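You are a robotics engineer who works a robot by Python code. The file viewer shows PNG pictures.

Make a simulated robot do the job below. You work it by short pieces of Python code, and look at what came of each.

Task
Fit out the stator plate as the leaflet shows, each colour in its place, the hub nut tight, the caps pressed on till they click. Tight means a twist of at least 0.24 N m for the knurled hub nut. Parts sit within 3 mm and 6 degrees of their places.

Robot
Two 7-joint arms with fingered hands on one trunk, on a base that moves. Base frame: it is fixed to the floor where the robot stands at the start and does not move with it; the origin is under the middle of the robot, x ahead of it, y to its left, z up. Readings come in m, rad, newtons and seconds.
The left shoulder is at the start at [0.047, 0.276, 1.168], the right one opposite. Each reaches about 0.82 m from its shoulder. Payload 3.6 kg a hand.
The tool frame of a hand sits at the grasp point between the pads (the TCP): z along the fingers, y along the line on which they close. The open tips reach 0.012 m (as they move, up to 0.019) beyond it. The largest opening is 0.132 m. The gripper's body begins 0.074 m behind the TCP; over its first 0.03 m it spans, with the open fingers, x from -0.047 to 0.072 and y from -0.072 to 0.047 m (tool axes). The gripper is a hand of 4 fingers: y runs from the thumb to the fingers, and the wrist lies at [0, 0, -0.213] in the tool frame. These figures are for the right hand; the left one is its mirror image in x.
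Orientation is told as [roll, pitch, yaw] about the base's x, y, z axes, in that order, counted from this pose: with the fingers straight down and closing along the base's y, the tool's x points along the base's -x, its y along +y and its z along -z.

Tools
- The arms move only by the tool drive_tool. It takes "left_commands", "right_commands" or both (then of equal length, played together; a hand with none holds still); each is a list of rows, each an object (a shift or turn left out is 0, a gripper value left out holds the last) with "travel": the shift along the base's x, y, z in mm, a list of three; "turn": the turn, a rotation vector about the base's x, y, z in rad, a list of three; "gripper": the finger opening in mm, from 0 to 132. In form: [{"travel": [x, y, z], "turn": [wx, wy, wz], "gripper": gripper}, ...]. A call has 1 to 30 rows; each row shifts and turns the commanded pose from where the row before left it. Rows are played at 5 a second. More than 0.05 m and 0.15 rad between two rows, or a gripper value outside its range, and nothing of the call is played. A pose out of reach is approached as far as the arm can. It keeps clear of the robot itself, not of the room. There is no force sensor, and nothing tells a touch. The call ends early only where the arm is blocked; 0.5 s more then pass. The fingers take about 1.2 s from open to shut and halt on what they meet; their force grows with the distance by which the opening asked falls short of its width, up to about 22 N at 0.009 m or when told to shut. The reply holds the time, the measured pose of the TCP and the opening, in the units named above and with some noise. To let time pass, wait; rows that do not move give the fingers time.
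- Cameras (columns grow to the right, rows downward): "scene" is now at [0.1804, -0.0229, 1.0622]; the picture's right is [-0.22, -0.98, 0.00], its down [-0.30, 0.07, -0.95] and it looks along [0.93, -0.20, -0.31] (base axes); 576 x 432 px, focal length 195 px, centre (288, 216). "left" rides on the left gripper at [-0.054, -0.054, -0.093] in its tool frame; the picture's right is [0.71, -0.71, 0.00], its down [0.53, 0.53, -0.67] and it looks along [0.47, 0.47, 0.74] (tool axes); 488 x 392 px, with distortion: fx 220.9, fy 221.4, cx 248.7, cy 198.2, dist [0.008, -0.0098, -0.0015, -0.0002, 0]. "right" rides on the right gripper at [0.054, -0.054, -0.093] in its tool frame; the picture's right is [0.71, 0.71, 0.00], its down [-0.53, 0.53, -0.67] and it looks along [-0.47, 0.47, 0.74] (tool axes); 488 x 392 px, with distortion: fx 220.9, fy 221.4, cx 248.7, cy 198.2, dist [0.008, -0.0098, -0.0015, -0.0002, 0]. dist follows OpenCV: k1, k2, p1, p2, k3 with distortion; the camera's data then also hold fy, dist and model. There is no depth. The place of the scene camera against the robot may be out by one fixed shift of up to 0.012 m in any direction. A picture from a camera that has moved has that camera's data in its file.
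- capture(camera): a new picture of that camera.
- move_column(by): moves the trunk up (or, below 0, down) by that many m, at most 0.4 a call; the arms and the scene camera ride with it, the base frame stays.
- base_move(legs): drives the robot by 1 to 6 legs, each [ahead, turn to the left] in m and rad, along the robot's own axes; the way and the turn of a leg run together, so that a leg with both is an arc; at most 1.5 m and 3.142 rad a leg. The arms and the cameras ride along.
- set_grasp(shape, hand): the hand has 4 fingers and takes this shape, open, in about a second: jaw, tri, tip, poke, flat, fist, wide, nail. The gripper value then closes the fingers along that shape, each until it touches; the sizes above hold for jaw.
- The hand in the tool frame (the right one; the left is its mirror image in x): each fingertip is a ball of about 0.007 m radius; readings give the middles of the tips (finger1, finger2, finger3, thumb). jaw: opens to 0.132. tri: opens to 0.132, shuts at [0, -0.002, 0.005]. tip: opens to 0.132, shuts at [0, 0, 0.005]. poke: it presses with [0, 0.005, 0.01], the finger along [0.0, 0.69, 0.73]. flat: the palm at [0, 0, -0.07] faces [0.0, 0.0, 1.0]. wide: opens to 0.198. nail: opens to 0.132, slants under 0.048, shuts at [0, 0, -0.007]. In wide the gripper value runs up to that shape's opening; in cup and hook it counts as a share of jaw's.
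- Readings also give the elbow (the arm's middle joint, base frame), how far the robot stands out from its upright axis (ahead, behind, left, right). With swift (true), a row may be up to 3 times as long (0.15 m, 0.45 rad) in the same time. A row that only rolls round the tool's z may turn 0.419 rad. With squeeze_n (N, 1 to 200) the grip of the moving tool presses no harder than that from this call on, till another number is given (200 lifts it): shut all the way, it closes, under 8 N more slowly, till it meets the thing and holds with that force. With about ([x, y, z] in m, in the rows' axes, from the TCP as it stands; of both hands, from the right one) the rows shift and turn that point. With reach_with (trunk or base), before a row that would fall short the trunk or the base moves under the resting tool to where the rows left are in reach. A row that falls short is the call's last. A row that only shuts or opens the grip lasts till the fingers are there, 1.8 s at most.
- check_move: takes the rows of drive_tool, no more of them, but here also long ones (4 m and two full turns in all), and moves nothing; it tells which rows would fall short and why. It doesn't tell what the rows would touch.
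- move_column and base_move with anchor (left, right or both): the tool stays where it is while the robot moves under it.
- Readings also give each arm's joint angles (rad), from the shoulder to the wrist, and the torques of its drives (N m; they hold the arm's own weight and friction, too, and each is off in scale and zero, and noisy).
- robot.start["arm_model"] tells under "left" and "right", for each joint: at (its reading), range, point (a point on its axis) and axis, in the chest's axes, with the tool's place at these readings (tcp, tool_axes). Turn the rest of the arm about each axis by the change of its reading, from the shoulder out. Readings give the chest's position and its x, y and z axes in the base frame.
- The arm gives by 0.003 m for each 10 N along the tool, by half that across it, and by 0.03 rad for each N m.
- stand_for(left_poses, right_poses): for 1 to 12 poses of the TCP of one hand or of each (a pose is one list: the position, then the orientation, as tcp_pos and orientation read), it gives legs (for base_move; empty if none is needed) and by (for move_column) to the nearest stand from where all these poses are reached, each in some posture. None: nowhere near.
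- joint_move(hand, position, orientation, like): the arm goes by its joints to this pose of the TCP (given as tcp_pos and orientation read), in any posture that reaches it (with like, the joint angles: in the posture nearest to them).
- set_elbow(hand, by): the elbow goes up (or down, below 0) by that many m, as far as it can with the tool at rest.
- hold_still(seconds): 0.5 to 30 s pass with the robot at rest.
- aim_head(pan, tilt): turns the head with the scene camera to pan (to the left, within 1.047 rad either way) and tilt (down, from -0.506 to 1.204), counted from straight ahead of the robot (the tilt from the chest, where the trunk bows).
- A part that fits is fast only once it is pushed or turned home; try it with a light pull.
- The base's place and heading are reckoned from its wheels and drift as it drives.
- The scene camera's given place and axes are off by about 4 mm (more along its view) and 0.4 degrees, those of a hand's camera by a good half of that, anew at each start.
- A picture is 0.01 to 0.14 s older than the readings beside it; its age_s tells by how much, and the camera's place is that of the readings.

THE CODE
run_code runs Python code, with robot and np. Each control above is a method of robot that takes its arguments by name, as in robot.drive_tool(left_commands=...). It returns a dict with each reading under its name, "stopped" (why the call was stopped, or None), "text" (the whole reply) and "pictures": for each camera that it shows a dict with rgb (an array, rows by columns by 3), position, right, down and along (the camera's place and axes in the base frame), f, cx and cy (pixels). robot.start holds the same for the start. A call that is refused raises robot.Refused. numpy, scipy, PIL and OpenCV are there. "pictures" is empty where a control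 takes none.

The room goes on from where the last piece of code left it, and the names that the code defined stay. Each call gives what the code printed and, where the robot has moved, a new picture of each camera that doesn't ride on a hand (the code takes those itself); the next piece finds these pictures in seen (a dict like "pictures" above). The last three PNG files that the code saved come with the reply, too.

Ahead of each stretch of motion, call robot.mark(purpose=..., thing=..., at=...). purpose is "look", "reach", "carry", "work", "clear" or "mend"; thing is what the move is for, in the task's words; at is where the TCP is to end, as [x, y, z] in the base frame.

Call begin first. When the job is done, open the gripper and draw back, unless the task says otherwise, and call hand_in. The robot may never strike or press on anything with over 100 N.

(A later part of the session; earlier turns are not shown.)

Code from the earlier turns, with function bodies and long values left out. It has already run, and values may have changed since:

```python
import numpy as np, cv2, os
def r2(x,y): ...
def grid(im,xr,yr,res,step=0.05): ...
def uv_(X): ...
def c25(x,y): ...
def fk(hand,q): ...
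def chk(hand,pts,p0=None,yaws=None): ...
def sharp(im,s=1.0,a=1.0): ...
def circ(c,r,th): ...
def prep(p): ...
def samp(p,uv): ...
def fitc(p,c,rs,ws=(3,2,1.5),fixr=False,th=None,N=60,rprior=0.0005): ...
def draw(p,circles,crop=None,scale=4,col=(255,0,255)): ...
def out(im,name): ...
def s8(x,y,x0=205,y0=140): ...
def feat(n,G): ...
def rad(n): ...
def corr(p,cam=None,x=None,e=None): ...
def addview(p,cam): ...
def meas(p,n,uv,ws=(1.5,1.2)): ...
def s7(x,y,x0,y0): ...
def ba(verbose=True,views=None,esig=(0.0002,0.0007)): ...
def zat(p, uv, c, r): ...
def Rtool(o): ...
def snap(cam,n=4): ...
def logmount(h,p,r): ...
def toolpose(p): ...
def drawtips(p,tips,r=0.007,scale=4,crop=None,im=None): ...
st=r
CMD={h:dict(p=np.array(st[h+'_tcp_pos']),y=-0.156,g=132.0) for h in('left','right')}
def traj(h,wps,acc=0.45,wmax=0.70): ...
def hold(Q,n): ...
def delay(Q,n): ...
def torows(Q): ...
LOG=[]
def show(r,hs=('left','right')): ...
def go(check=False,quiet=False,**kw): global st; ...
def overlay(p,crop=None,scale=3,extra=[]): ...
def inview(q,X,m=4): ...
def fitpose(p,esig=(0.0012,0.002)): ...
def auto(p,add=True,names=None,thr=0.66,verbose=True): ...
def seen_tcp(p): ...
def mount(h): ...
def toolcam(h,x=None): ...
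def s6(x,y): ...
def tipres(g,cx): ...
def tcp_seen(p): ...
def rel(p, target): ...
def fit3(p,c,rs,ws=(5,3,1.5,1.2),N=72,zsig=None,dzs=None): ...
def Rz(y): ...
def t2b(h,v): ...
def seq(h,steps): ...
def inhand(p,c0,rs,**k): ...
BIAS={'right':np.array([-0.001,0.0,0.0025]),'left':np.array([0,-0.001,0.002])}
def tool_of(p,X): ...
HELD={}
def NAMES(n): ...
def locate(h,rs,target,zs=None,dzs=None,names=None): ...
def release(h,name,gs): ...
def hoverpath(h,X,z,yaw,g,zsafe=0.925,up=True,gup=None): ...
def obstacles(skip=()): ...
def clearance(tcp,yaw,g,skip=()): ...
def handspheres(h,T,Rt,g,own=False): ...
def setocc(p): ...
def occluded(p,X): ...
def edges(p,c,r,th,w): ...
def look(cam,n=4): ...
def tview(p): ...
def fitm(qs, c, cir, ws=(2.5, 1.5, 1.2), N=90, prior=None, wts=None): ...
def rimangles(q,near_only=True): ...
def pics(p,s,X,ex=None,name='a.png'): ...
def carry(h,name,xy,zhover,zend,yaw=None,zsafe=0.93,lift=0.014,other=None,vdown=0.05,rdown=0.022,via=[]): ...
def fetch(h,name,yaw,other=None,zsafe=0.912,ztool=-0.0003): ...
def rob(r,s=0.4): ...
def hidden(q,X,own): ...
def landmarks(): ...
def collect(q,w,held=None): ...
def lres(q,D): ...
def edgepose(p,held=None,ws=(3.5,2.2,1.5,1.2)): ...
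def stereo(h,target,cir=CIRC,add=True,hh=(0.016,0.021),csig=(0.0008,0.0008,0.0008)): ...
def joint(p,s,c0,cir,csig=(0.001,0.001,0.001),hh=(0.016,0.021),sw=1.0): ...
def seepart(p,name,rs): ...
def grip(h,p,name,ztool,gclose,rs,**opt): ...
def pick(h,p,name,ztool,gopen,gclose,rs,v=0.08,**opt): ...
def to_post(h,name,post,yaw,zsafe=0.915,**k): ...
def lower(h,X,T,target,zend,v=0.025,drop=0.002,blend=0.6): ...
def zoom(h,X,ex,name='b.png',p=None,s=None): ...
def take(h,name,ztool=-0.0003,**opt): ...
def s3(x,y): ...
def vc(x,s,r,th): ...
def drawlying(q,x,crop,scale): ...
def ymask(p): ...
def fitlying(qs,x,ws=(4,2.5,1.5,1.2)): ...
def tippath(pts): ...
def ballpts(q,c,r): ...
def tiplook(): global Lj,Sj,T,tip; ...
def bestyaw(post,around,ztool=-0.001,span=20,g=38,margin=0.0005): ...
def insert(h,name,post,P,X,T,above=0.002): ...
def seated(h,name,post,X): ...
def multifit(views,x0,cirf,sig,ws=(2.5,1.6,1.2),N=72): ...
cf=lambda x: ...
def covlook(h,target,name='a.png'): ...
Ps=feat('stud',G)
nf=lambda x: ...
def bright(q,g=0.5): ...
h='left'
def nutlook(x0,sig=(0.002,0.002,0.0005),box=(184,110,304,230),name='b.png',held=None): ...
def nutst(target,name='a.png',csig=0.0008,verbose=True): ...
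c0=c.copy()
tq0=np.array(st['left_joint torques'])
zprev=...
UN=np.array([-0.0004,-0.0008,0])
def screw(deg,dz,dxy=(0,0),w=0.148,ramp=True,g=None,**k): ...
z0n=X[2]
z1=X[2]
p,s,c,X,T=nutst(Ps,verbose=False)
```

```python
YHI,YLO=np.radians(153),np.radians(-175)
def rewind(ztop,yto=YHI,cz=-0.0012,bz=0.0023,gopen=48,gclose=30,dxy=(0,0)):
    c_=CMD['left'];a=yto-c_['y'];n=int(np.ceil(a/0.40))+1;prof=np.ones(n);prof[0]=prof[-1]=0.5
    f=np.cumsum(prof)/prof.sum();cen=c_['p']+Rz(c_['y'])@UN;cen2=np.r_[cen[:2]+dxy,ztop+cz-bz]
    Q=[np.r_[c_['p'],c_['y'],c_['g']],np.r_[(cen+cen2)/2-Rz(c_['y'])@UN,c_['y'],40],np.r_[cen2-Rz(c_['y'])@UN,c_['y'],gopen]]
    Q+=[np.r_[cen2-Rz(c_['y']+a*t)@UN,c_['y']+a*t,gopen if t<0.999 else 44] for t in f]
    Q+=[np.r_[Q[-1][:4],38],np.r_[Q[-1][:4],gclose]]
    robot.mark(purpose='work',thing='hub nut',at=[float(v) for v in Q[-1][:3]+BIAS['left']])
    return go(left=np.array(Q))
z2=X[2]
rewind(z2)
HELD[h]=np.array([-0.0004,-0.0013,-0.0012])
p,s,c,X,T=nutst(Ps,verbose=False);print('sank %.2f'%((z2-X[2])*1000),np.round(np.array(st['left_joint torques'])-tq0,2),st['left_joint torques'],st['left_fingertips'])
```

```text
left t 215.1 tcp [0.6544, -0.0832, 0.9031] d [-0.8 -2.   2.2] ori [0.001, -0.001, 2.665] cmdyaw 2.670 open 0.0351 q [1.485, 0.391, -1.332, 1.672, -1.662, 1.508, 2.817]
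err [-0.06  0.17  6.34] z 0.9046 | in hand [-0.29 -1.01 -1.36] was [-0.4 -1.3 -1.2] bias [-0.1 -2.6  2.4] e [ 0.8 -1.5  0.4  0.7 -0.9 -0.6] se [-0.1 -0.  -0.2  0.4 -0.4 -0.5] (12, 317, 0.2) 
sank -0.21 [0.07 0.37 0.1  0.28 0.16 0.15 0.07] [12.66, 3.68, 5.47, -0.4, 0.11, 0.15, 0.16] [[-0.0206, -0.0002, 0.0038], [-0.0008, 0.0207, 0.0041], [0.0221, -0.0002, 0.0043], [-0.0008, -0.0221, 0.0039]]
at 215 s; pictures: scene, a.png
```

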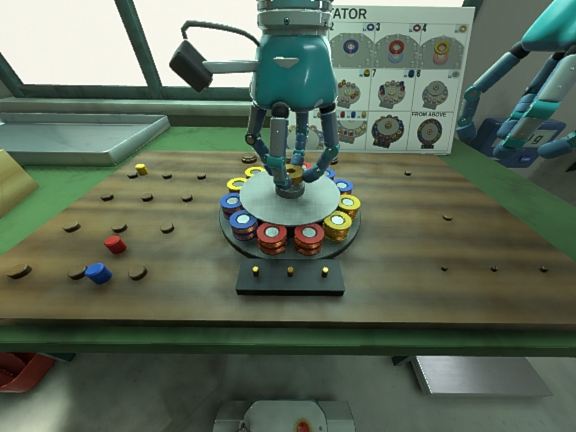

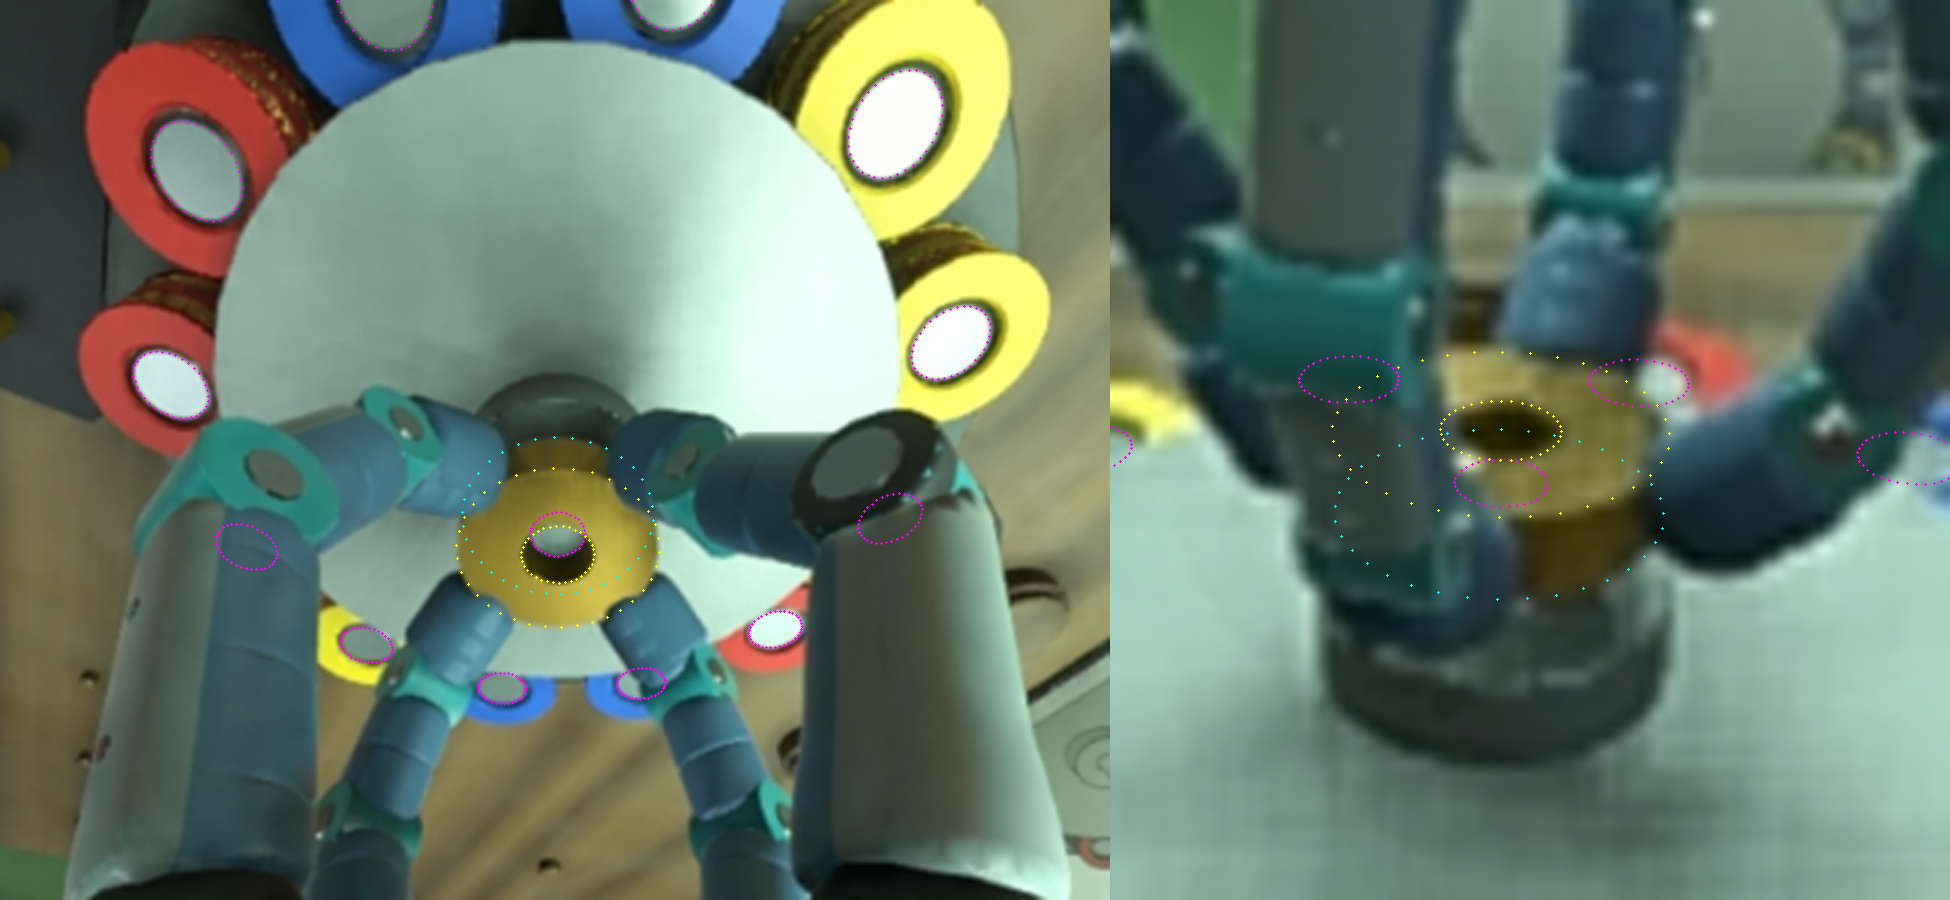

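```python
for k in range(2):
    HELD[h]=c;z1=X[2]
    screw(np.degrees(CMD[h]['y']-YLO),0.0019,w=0.38)
    p,s,c,X,T=nutst(Ps,verbose=False);sank=z1-X[2];print('STROKE sank %.2f'%(sank*1000),np.round(np.array(st['left_joint torques'])-tq0,2))
    if sank<0.001 or X[2]<0.8965: break
    z2=X[2];rewind(z2+0.0001);HELD[h]=np.array([-0.0004,-0.0011,-0.0012])
    p,s,c,X,T=nutst(Ps,verbose=False,name='b.png');print('REGRIP moved %.2f'%((z2-X[2])*1000),np.round(np.array(st['left_joint torques'])-tq0,2))
    assert -0.0025<c[2]<-0.0002 and abs(z2-X[2])<0.0007
```

```text
left t 218.9 tcp [0.6545, -0.0818, 0.9006] d [-1.2 -0.7  1.6] ori [0.001, -0.007, -3.058] cmdyaw -3.054 open 0.0359 q [1.555, 0.403, -1.415, 1.667, -1.593, 1.422, -2.906]
err [ 0.17 -0.12  4.44] z 0.9027 | in hand [-0.06 -0.78 -0.98] was [-0.29 -1.01 -1.36] bias [-0.  -2.8  2.7] e [ 0.6  0.3  0.2 -0.2 -0.4  1.7] se [-0.1 -0.1 -0.1  0.2 -0.3  0.2] (9, 236, 0.19) 
STROKE sank 1.89 [ 0.6   0.66 -0.11 -0.46  0.07  0.31 -0.02]
left t 225.0 tcp [0.6551, -0.0826, 0.9015] d [-0.1 -1.4  2.2] ori [0.005, 0.002, 2.669] cmdyaw 2.670 open 0.0323 q [1.485, 0.391, -1.337, 1.672, -1.662, 1.501, 2.82]
err [0.11 0.   4.53] z 0.9028 | in hand [-0.13 -0.31 -0.51] was [-0.4 -1.1 -1.2] bias [ 0.2 -2.1  3. ] e [ 0.4 -0.6 -0.2  0.3 -1.  -0.5] se [-0.   0.1 -0.3 -0.6 -0.3 -0.3] (12, 322, 0.2) 
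REGRIP moved -0.09 [0.   0.13 0.02 0.33 0.2  0.2  0.02]
left t 228.9 tcp [0.6551, -0.0815, 0.9012] d [-0.6 -0.4  3.8] ori [-0.001, -0.002, -3.057] cmdyaw -3.054 open 0.0316 q [1.559, 0.405, -1.424, 1.67, -1.595, 1.417, -2.902]
err [-0.04 -0.09  2.96] z 0.9012 | in hand [-0.25  0.01 -0.15] was [-0.13 -0.31 -0.51] bias [-0.1 -1.9  3.7] e [ 0.5 -0.7 -0.8 -0.6  0.5  0.7] se [-0.   0.  -0.2 -0.4  0.1  0.4] (10, 234, 0.18) 
STROKE sank 1.57 [-0.6   2.02 -0.99  0.31  0.06  0.71  0.04]
left t 235.6 tcp [0.6535, -0.0835, 0.9009] d [-1.7 -2.3  3.1] ori [0.005, 0.002, 2.668] cmdyaw 2.670 open 0.0354 q [1.478, 0.389, -1.332, 1.669, -1.669, 1.504, 2.817]
err [0.03 0.11 3.08] z 0.9013 | in hand [-0.76 -0.91 -0.16] was [-0.4 -1.1 -1.2] bias [ 0.5 -2.8  3.4] e [-0.3 -1.2 -0.3 -0.7 -1.  -1.5] se [ 0.   0.2 -0.2 -0.6  0.  -0.4] (12, 317, 0.2) 
REGRIP moved -0.12 [ 0.93  2.43  0.73  0.08 -0.21  0.5   0.  ]
Traceback (most recent call last):
  File "code111", line 8, in <module>
    assert -0.0025<c[2]<-0.0002 and abs(z2-X[2])<0.0007
           ^^^^^^^^^^^^^^^^^^^^^^^^^^^^^^^^^^^^^^^^^^^^
AssertionError
at 236 s; pictures: scene, a.png, b.png
```

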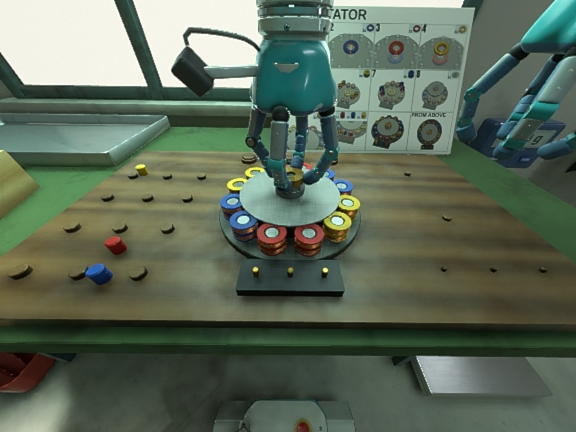

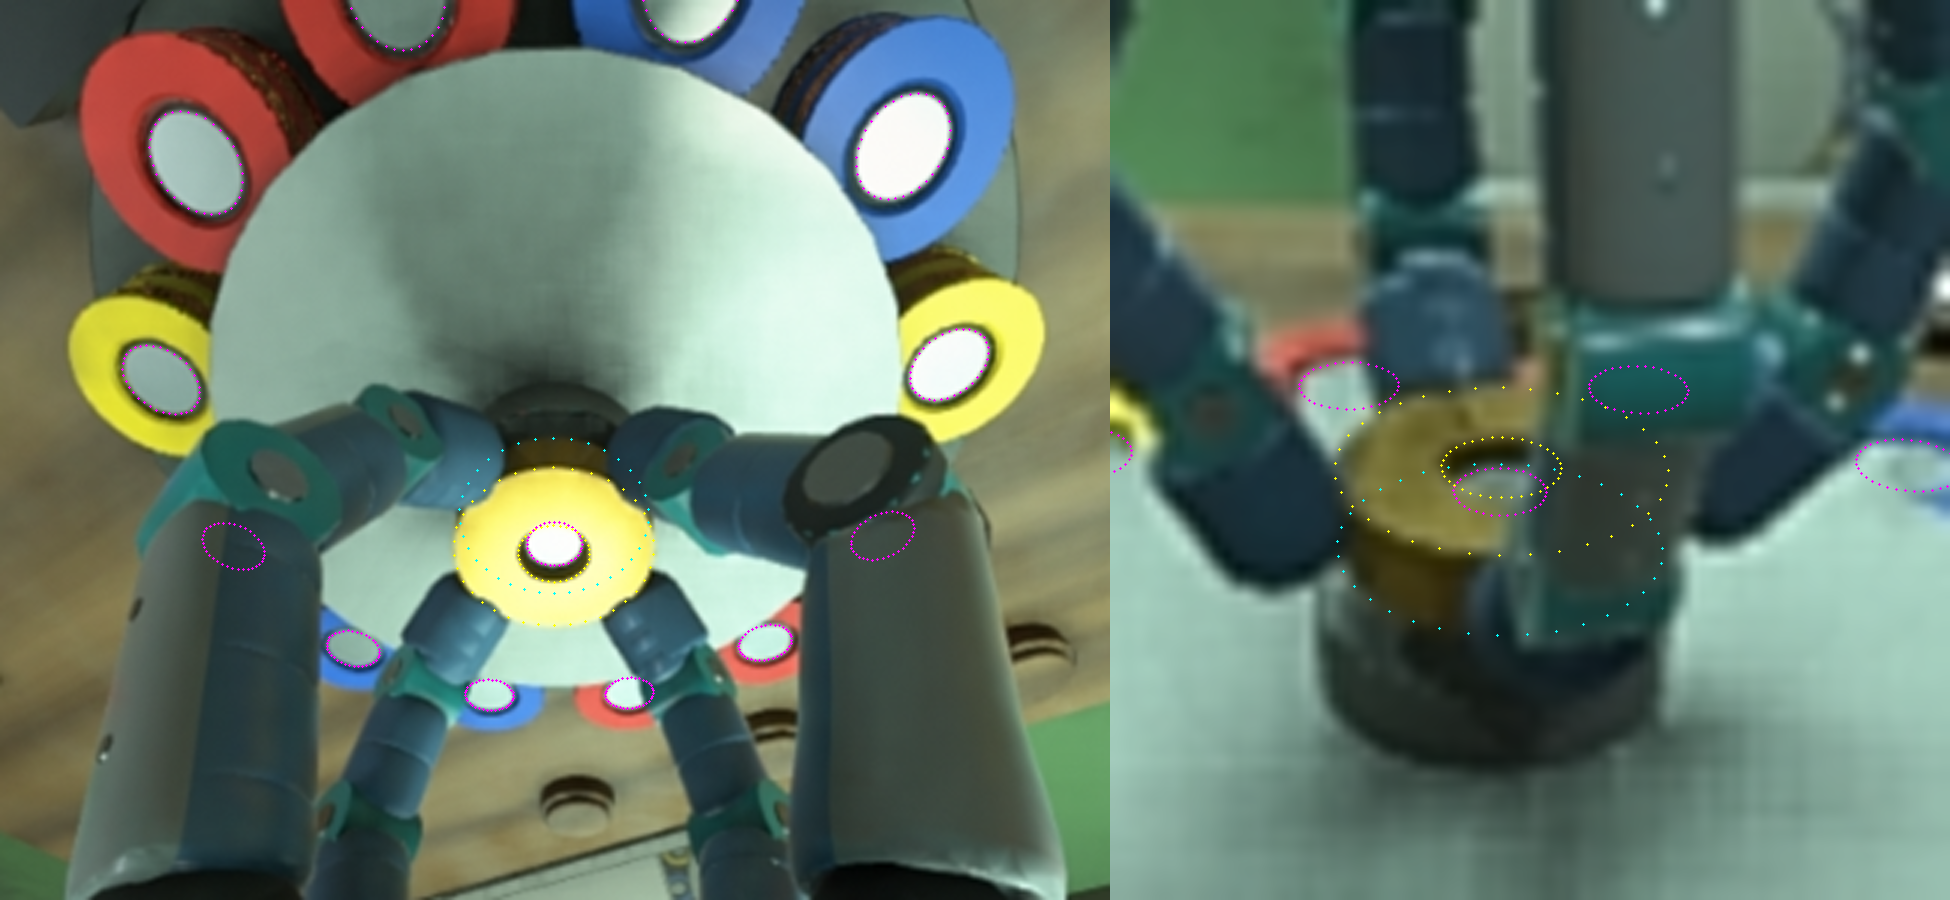

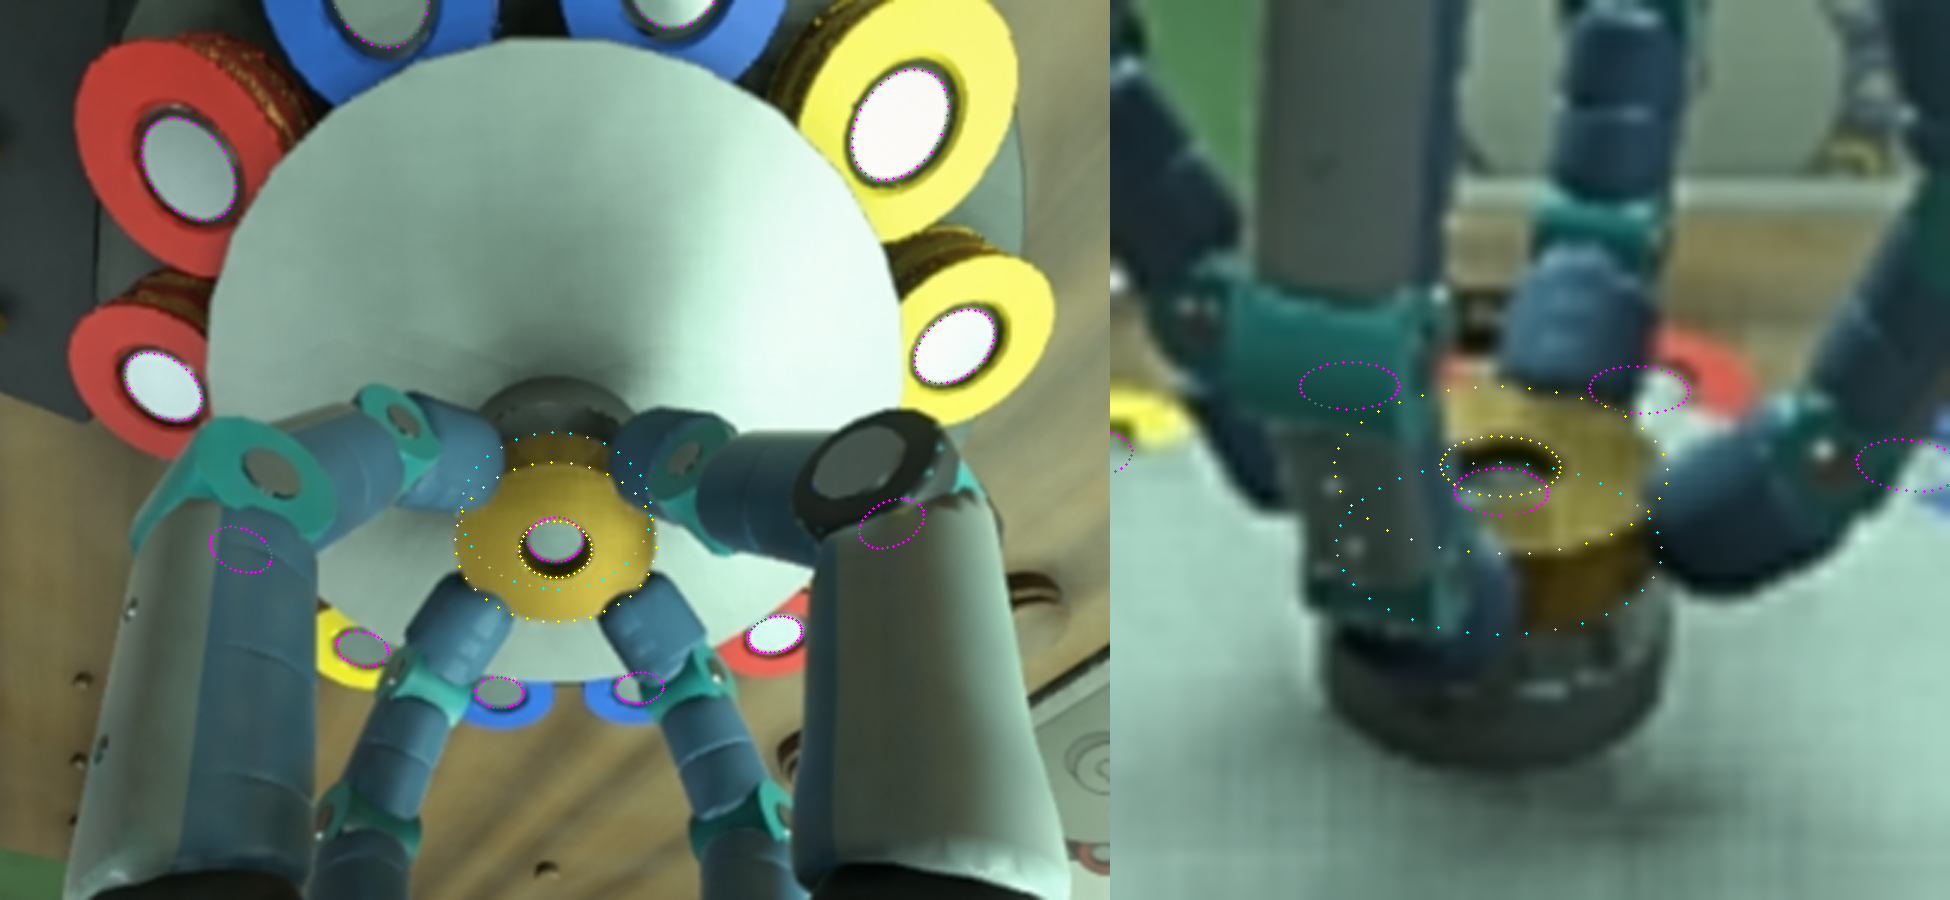

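```python
from scipy.spatial.transform import Rotation as Rot
print([k for k in st.keys()])
def jac(hh,r=None):
    r=r or st;M=robot.start['arm_model'][hh];q=np.array(r[hh+'_joints'] if hh+'_joints' in r else r[hh+'_joint angles'])
    pts=[np.array(v,float) for v in M['point']];ax=[np.array(v,float) for v in M['axis']];tcp=np.array(M['tcp'],float)
    for i in range(7):
        R=Rot.from_rotvec(ax[i]*(q[i]-M['at'][i])).as_matrix()
        for j in range(i+1,7): pts[j]=pts[i]+R@(pts[j]-pts[i]);ax[j]=R@ax[j]
        tcp=pts[i]+R@(tcp-pts[i])
    return pts,ax,tcp
```

```text
['stopped', 'text', 'time_s', 'left_tcp_pos', 'left_orientation', 'left_opening', 'left_shape', 'left_fingertips', 'left_joint angles', 'left_joint torques', 'left_elbow', 'right_tcp_pos', 'right_orientation', 'right_opening', 'right_shape', 'right_fingertips', 'right_joint angles', 'right_joint torques', 'right_elbow', "left joints allow a turn about the tool's z of", 'trunk travel left (down, up)', 'robot x, y, heading', 'stands out', 'chest position', 'chest axes', 'head pan, tilt', 'pictures']
at 236 s; pictures: none, as the robot has not moved
```

```python
print(st['chest position'],st['chest axes'],st["left joints allow a turn about the tool's z of"],len(LOG))
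def jacb(hh,r):
    pts,ax,tcp=jac(hh,r);A=np.array(r['chest axes'],float).T;o=np.array(r['chest position'])
    pts=[o+A@v for v in pts];ax=[A@v for v in ax];tcp=o+A@tcp
    J=np.array([np.r_[np.cross(a,tcp-p_),a] for p_,a in zip(pts,ax)]);return J,pts,ax,tcp
J,pts,ax,tcp=jacb('left',st);print(tcp,st['left_tcp_pos']);print(np.round(J,3))
for r in LOG[-16:]: print(round(r['time_s'],1),r['left_joint torques'],np.round(r['left_orientation'],3))
dt=np.array(st['left_joint torques'])-tq0
print('force on hand',np.round(-np.linalg.lstsq(J[:6,:3],dt[:6],rcond=None)[0],1))
```

```text
[0.2769, -0.018, 1.1496] [[0.9873, -0.156, -0.029], [0.1561, 0.9877, 0.0002], [0.0287, -0.0047, 0.9996]] [5.76, -0.175] 135
[ 0.6544 -0.0823  0.9035] [0.6535, -0.0835, 0.9009]
[[ 0.152 -0.135  0.35  -0.157 -0.942 -0.296]
 [ 0.396  0.299  0.067  0.072 -0.309  0.948]
 [ 0.018 -0.236  0.317 -0.995  0.044  0.09 ]
 [-0.305 -0.007  0.026 -0.086  0.076 -0.993]
 [-0.21   0.031 -0.     0.148  0.987  0.063]
 [ 0.032  0.211 -0.001  0.989 -0.148  0.002]
 [-0.    -0.     0.    -0.001  0.004  1.   ]]
192.8 [14.02, 5.07, 4.9, -0.65, 0.01, 0.16, 0.12] [0.    0.001 2.355]
193.7 [14.18, 5.4, 4.94, -0.49, -0.01, 0.15, 0.12] [ 0.    -0.001  2.355]
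195.2 [13.95, 5.09, 4.91, -0.56, -0.01, 0.14, 0.12] [0.    0.001 2.355]
197.5 [13.84, 5.45, 4.83, -0.22, -0.02, 0.17, 0.13] [ 0.    -0.001  2.355]
199.1 [13.98, 5.09, 5.13, -0.58, -0.02, 0.14, 0.13] [0.    0.001 2.355]
201.9 [12.16, 3.13, 5.17, -0.04, -0.04, 0.0, 0.17] [ 0.    -0.004  2.545]
202.6 [12.59, 3.31, 5.37, -0.68, -0.05, 0.0, 0.09] [ 0.    -0.004  2.545]
203.1 [11.1, 3.68, 4.16, -0.13, -0.03, -0.23, 0.18] [ 0.    -0.002  2.545]
203.6 [9.69, 2.3, 2.95, -0.79, -0.07, -0.3, 0.1] [0.    0.    2.543]
206.7 [10.2, 3.82, 3.48, -0.32, 0.07, 0.12, 0.06] [-0.006  0.002  0.781]
209.8 [11.68, 3.02, 4.12, -0.77, 0.01, -0.1, 0.07] [ 0.002 -0.001 -3.055]
215.1 [12.66, 3.68, 5.47, -0.4, 0.11, 0.15, 0.16] [ 0.001 -0.001  2.665]
218.9 [13.19, 3.97, 5.26, -1.14, 0.02, 0.31, 0.07] [ 0.001 -0.007 -3.058]
225.0 [12.59, 3.44, 5.39, -0.35, 0.15, 0.2, 0.11] [0.005 0.002 2.669]
228.9 [11.99, 5.33, 4.38, -0.37, 0.01, 0.71, 0.13] [-0.001 -0.002 -3.057]
235.6 [13.52, 5.74, 6.1, -0.6, -0.26, 0.5, 0.09] [0.005 0.002 2.668]
force on hand [-1.2 -4.3 -4.7]
at 236 s; pictures: none, as the robot has not moved
```

```python
for k in range(2):
    HELD[h]=c;z1=X[2]
    screw(np.degrees(CMD[h]['y']-YLO),0.0019,dxy=(0,-0.0004*(k==0)),w=0.38)
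    p,s,c,X,T=nutst(Ps,verbose=False);sank=z1-X[2];print('STROKE sank %.2f'%(sank*1000),np.round(np.array(st['left_joint torques'])-tq0,2))
    if sank<0.001 or X[2]<0.8965: break
    z2=X[2];rewind(z2+0.0001,cz=-0.0008,bz=0.003);HELD[h]=np.array([-0.0004,-0.0009,-0.0008])
    p,s,c,X,T=nutst(Ps,verbose=False,name='b.png');print('REGRIP moved %.2f'%((z2-X[2])*1000),np.round(np.array(st['left_joint torques'])-tq0,2))
    assert -0.0025<c[2]<0.0005 and abs(z2-X[2])<0.0007
```

```text
left t 239.5 tcp [0.6557, -0.0828, 0.9007] d [-0.  -1.3  4.8] ori [-0.001, 0.001, -3.054] cmdyaw -3.054 open 0.0356 q [1.557, 0.4, -1.426, 1.665, -1.6, 1.417, -2.899]
err [ 0.13 -0.14  1.3 ] z 0.8996 | in hand [-0.55 -0.93  0.09] was [-0.76 -0.91 -0.16] bias [ 0.4 -2.5  3.7] e [ 0.9 -0.   0.3  0.1 -0.4 -1. ] se [ 0.1 -0.  -0.2 -0.5  0.  -0. ] (9, 228, 0.18) 
STROKE sank 1.79 [ 0.7   0.8  -0.06 -0.22  0.03  0.35  0.05]
left t 245.5 tcp [0.6557, -0.0823, 0.9005] d [ 0.5 -0.7  4.6] ori [0.002, -0.002, 2.671] cmdyaw 2.670 open 0.0342 q [1.471, 0.384, -1.328, 1.665, -1.674, 1.511, 2.819]
err [-0.01 -0.05  1.45] z 0.8997 | in hand [-0.55 -0.4  -0.26] was [-0.4 -0.9 -0.8] bias [ 0.5 -2.   3.6] e [ 0.6 -0.4  0.2  0.7 -0.7  0.1] se [-0.  -0.  -0.3 -0.5 -0.2 -0.1] (12, 315, 0.2) 
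REGRIP moved -0.16 [0.72 0.63 0.32 0.42 0.07 0.3  0.01]
left t 249.4 tcp [0.6553, -0.083, 0.8984] d [-0.4 -1.5  4.4] ori [-0.001, -0.002, -3.044] cmdyaw -3.054 open 0.0338 q [1.553, 0.401, -1.428, 1.663, -1.599, 1.412, -2.892]
err [ 0.09 -0.1   0.44] z 0.8987 | in hand [-1.03 -0.97 -0.28] was [-0.55 -0.4  -0.26] bias [ 0.9 -2.4  4.5] e [ 1.2 -1.   1.1 -0.3 -0.2 -0.3] se [ 0.  -0.1 -0.2 -0.6  0.1  0.2] (9, 221, 0.13) 
STROKE sank 1.02 [-0.45  0.89 -0.14  0.54 -0.07  0.02 -0.42]
left t 255.3 tcp [0.6547, -0.0827, 0.899] d [-0.5 -1.1  4. ] ori [-0.001, -0.001, 2.671] cmdyaw 2.670 open 0.0351 q [1.482, 0.386, -1.347, 1.665, -1.667, 1.492, 2.82]
err [-0.02  1.25  1.02] z 0.8993 | in hand [-0.34 -0.27  0.34] was [-0.4 -0.9 -0.8] bias [ 0.3 -0.5  4.6] e [-0.1  0.1  1.5 -1.8 -1.  -3. ] se [-0.1 -0.1 -0.1 -0.2  0.2 -0. ] (11, 241, 0.33) 
REGRIP moved -0.59 [ 0.52  0.66  0.31  0.23 -0.12  0.25  0.01]
at 255 s; pictures: scene, a.png, b.png
```

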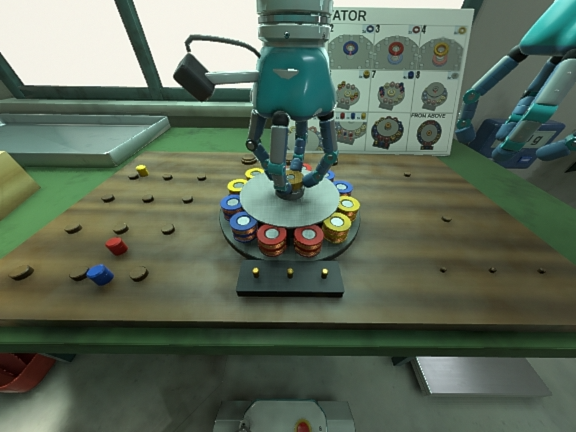

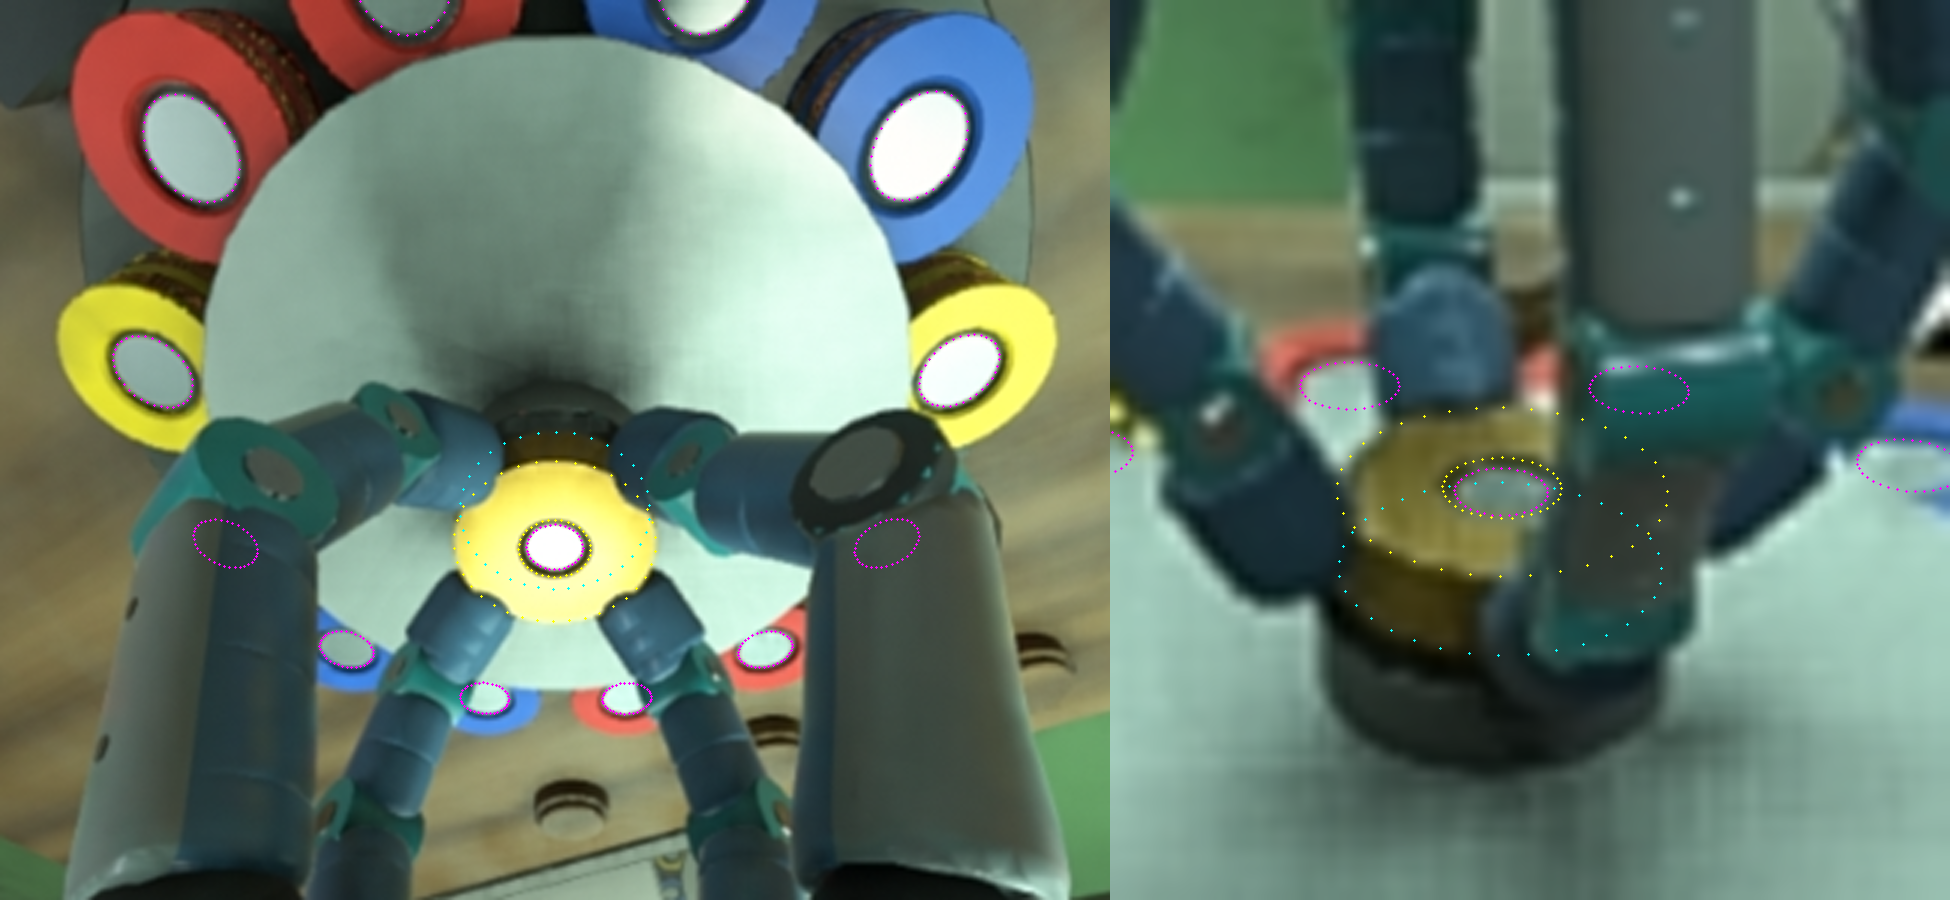

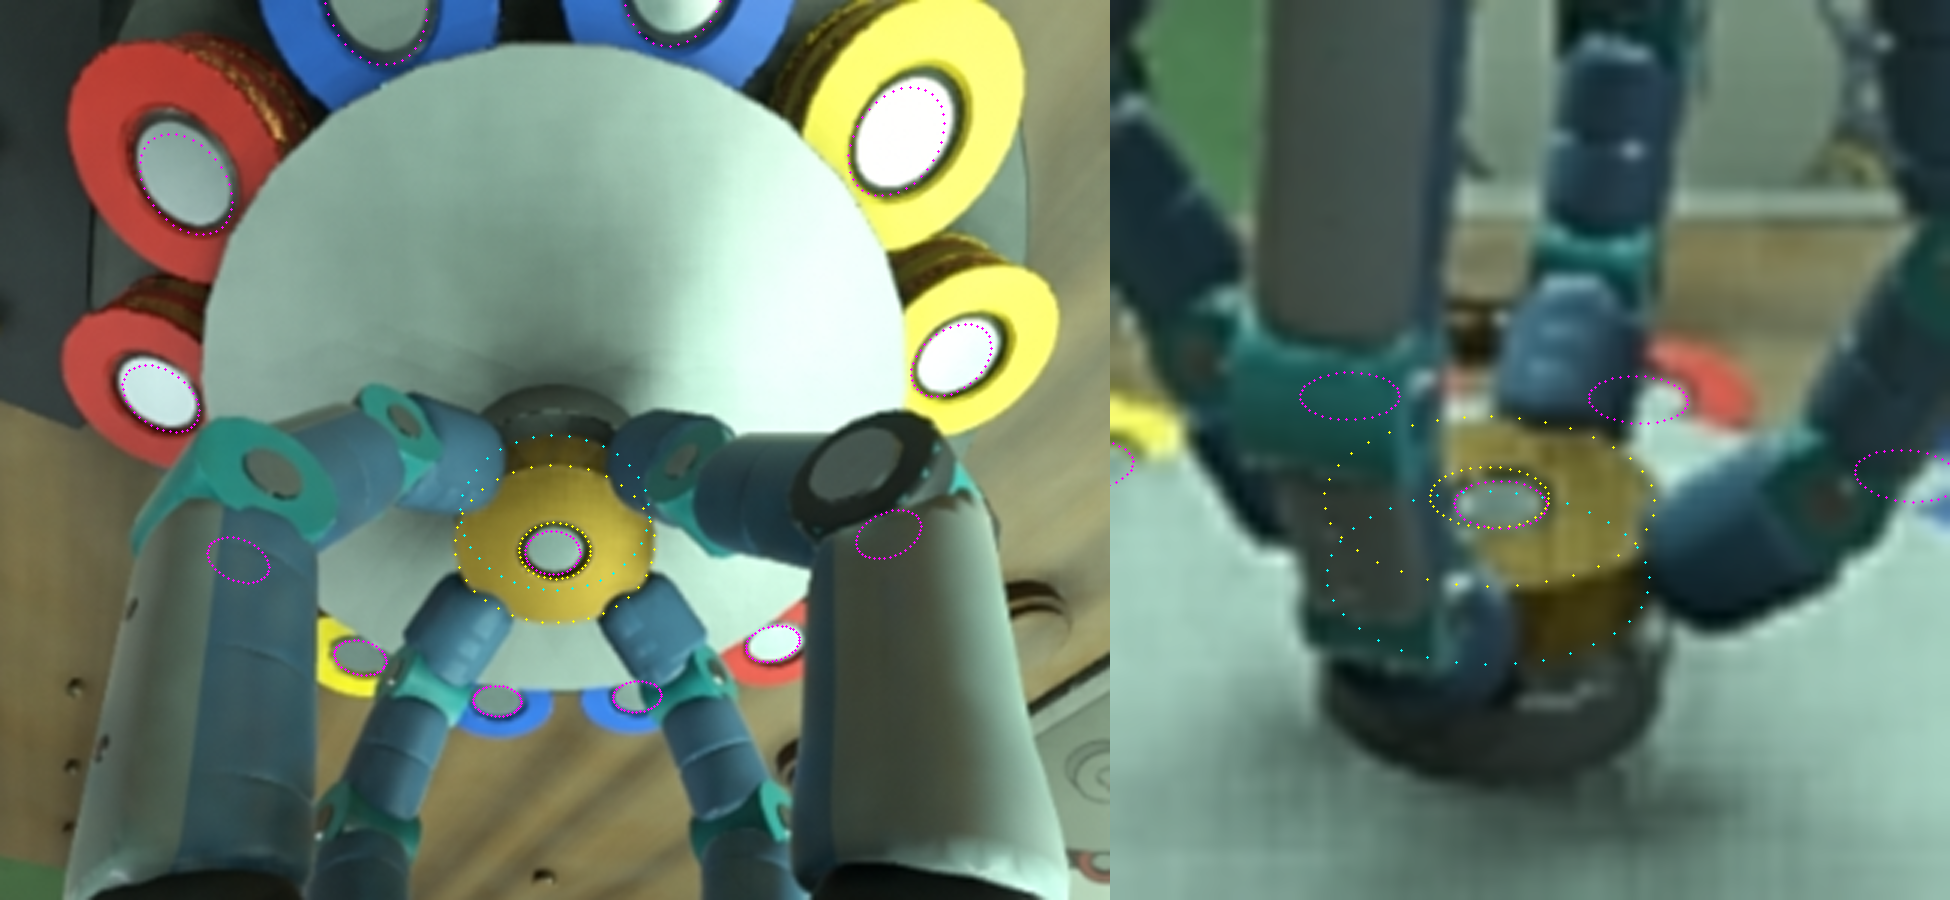

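```python
print('before',st['left_joint torques'][6],st['left_orientation'],CMD[h]['y'])
screw(20,0.0,w=0.09)
print('after',st['left_joint torques'],st['left_orientation'],CMD[h]['y'],st['left_fingertips'],st['left_opening'])
p=look('left');s=look('scene',8);edgepose(s,ws=(2.2,1.5,1.2));print(s['e']*1000)
out(np.hstack([draw(p,[],(184,120,304,240),7.5),overlay(s,(200,130,380,310),5)]),'a.png')
```

```text
before 0.1 [-0.001, -0.001, 2.671] 2.670353755551324
left t 256.8 tcp [0.6544, -0.083, 0.8995] d [-0.5 -1.4  4.5] ori [-0.004, 0.001, 2.328] cmdyaw 2.321 open 0.0346 q [1.491, 0.386, -1.358, 1.665, -1.662, 1.485, 2.482]
after [12.8, 3.64, 5.85, -0.66, -0.11, 0.18, -0.17] [-0.004, 0.001, 2.328] 2.321287905152458 [[-0.0223, 0.0001, 0.0034], [0.0, 0.0213, 0.0039], [0.0207, -0.0001, 0.0038], [-0.0004, -0.0221, 0.0038]] 0.0346
[-0.018  -0.1594 -0.0661 -0.3441  0.5091  0.6154]
at 257 s; pictures: scene, a.png
```

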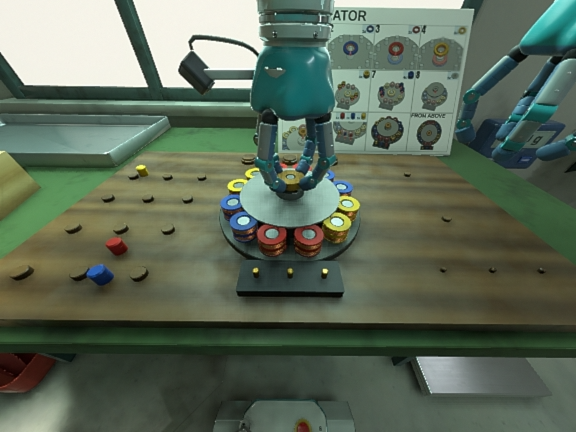

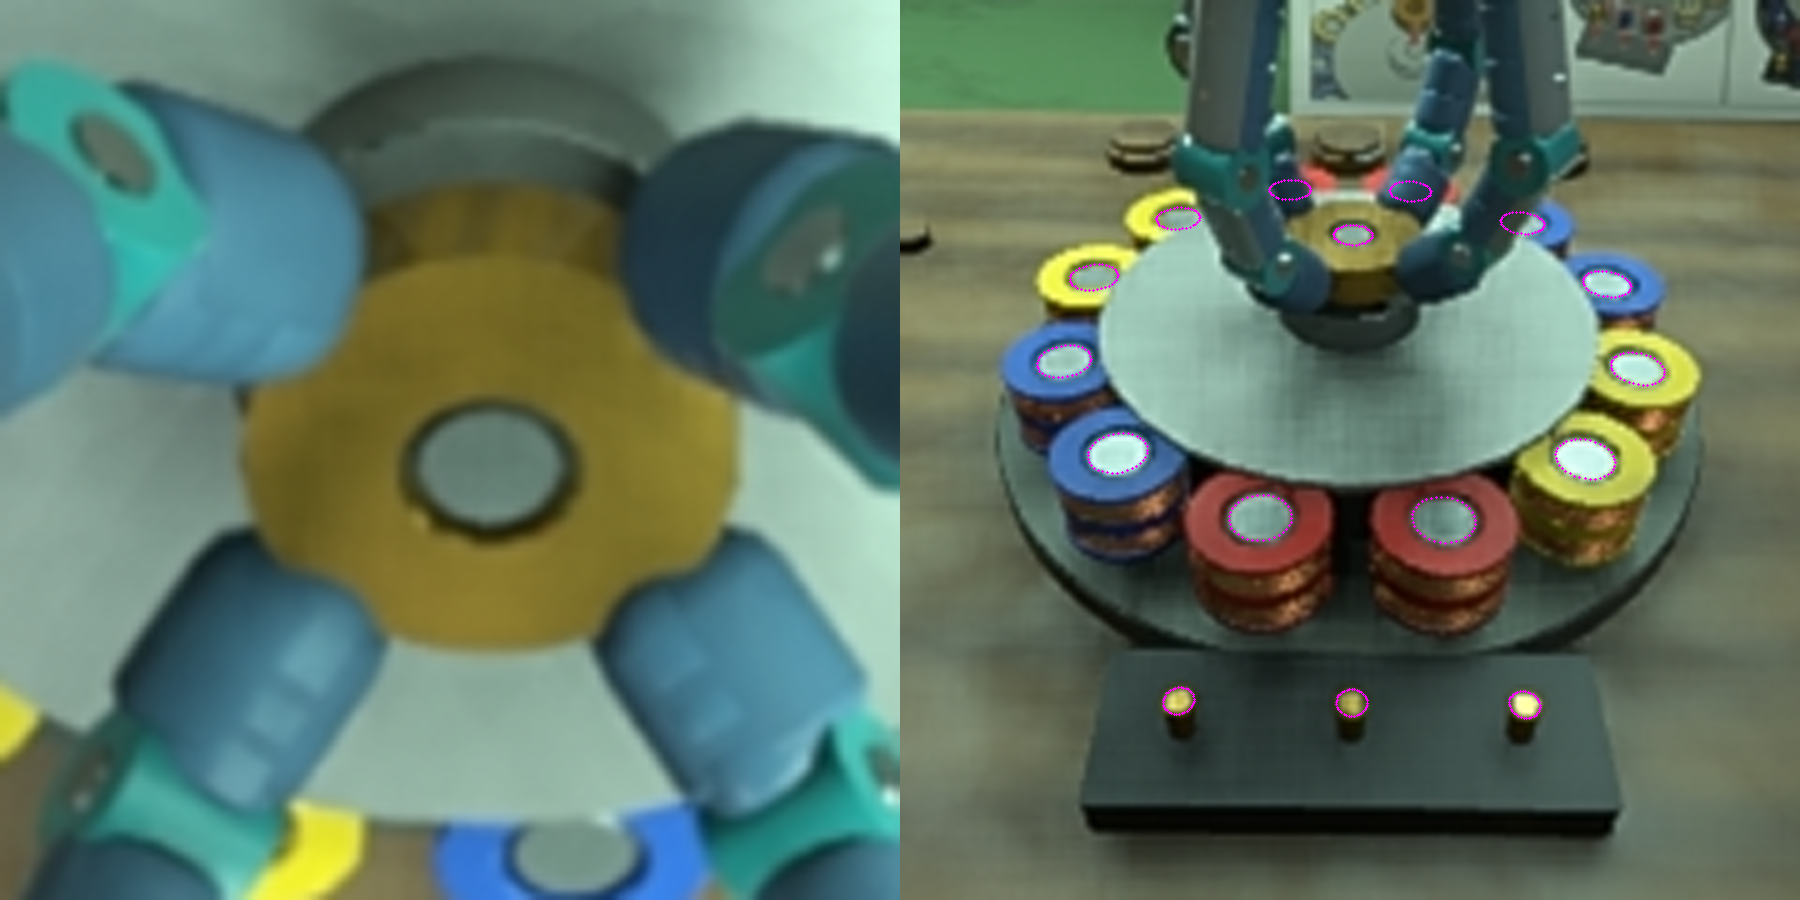

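```python
pb=p
go(left=seq(h,[dict(g=24)]),quiet=True);print(st['left_joint torques'],st['left_opening'])
screw(16,0.0005,w=0.07)
print('after',st['left_joint torques'],st['left_orientation'],CMD[h]['y'],st['left_fingertips'],st['left_opening'])
p=look('left');s=look('scene',8);edgepose(s,ws=(2.2,1.5,1.2));print(s['e']*1000)
out(np.hstack([draw(p,[],(184,120,304,240),7.5),overlay(s,(200,130,380,310),5)]),'a.png')
```

```text
[12.94, 3.82, 5.64, -0.02, -0.03, 0.11, -0.18] 0.0349
left t 258.9 tcp [0.6545, -0.0829, 0.899] d [-0.2 -1.4  4.5] ori [0.001, 0.001, 2.07] cmdyaw 2.042 open 0.0352 q [1.494, 0.389, -1.363, 1.663, -1.655, 1.478, 2.22]
after [12.85, 3.02, 5.38, 0.15, -0.08, 0.19, -0.88] [0.001, 0.001, 2.07] 2.0420352248333655 [[-0.0209, 0.0001, 0.0045], [0.0, 0.0213, 0.0039], [0.0207, -0.0001, 0.0038], [-0.0001, -0.0205, 0.004]] 0.0352
[ 0.0473 -0.1929 -0.0771 -0.2047  0.7655  0.6863]
at 259 s; pictures: scene, a.png
```

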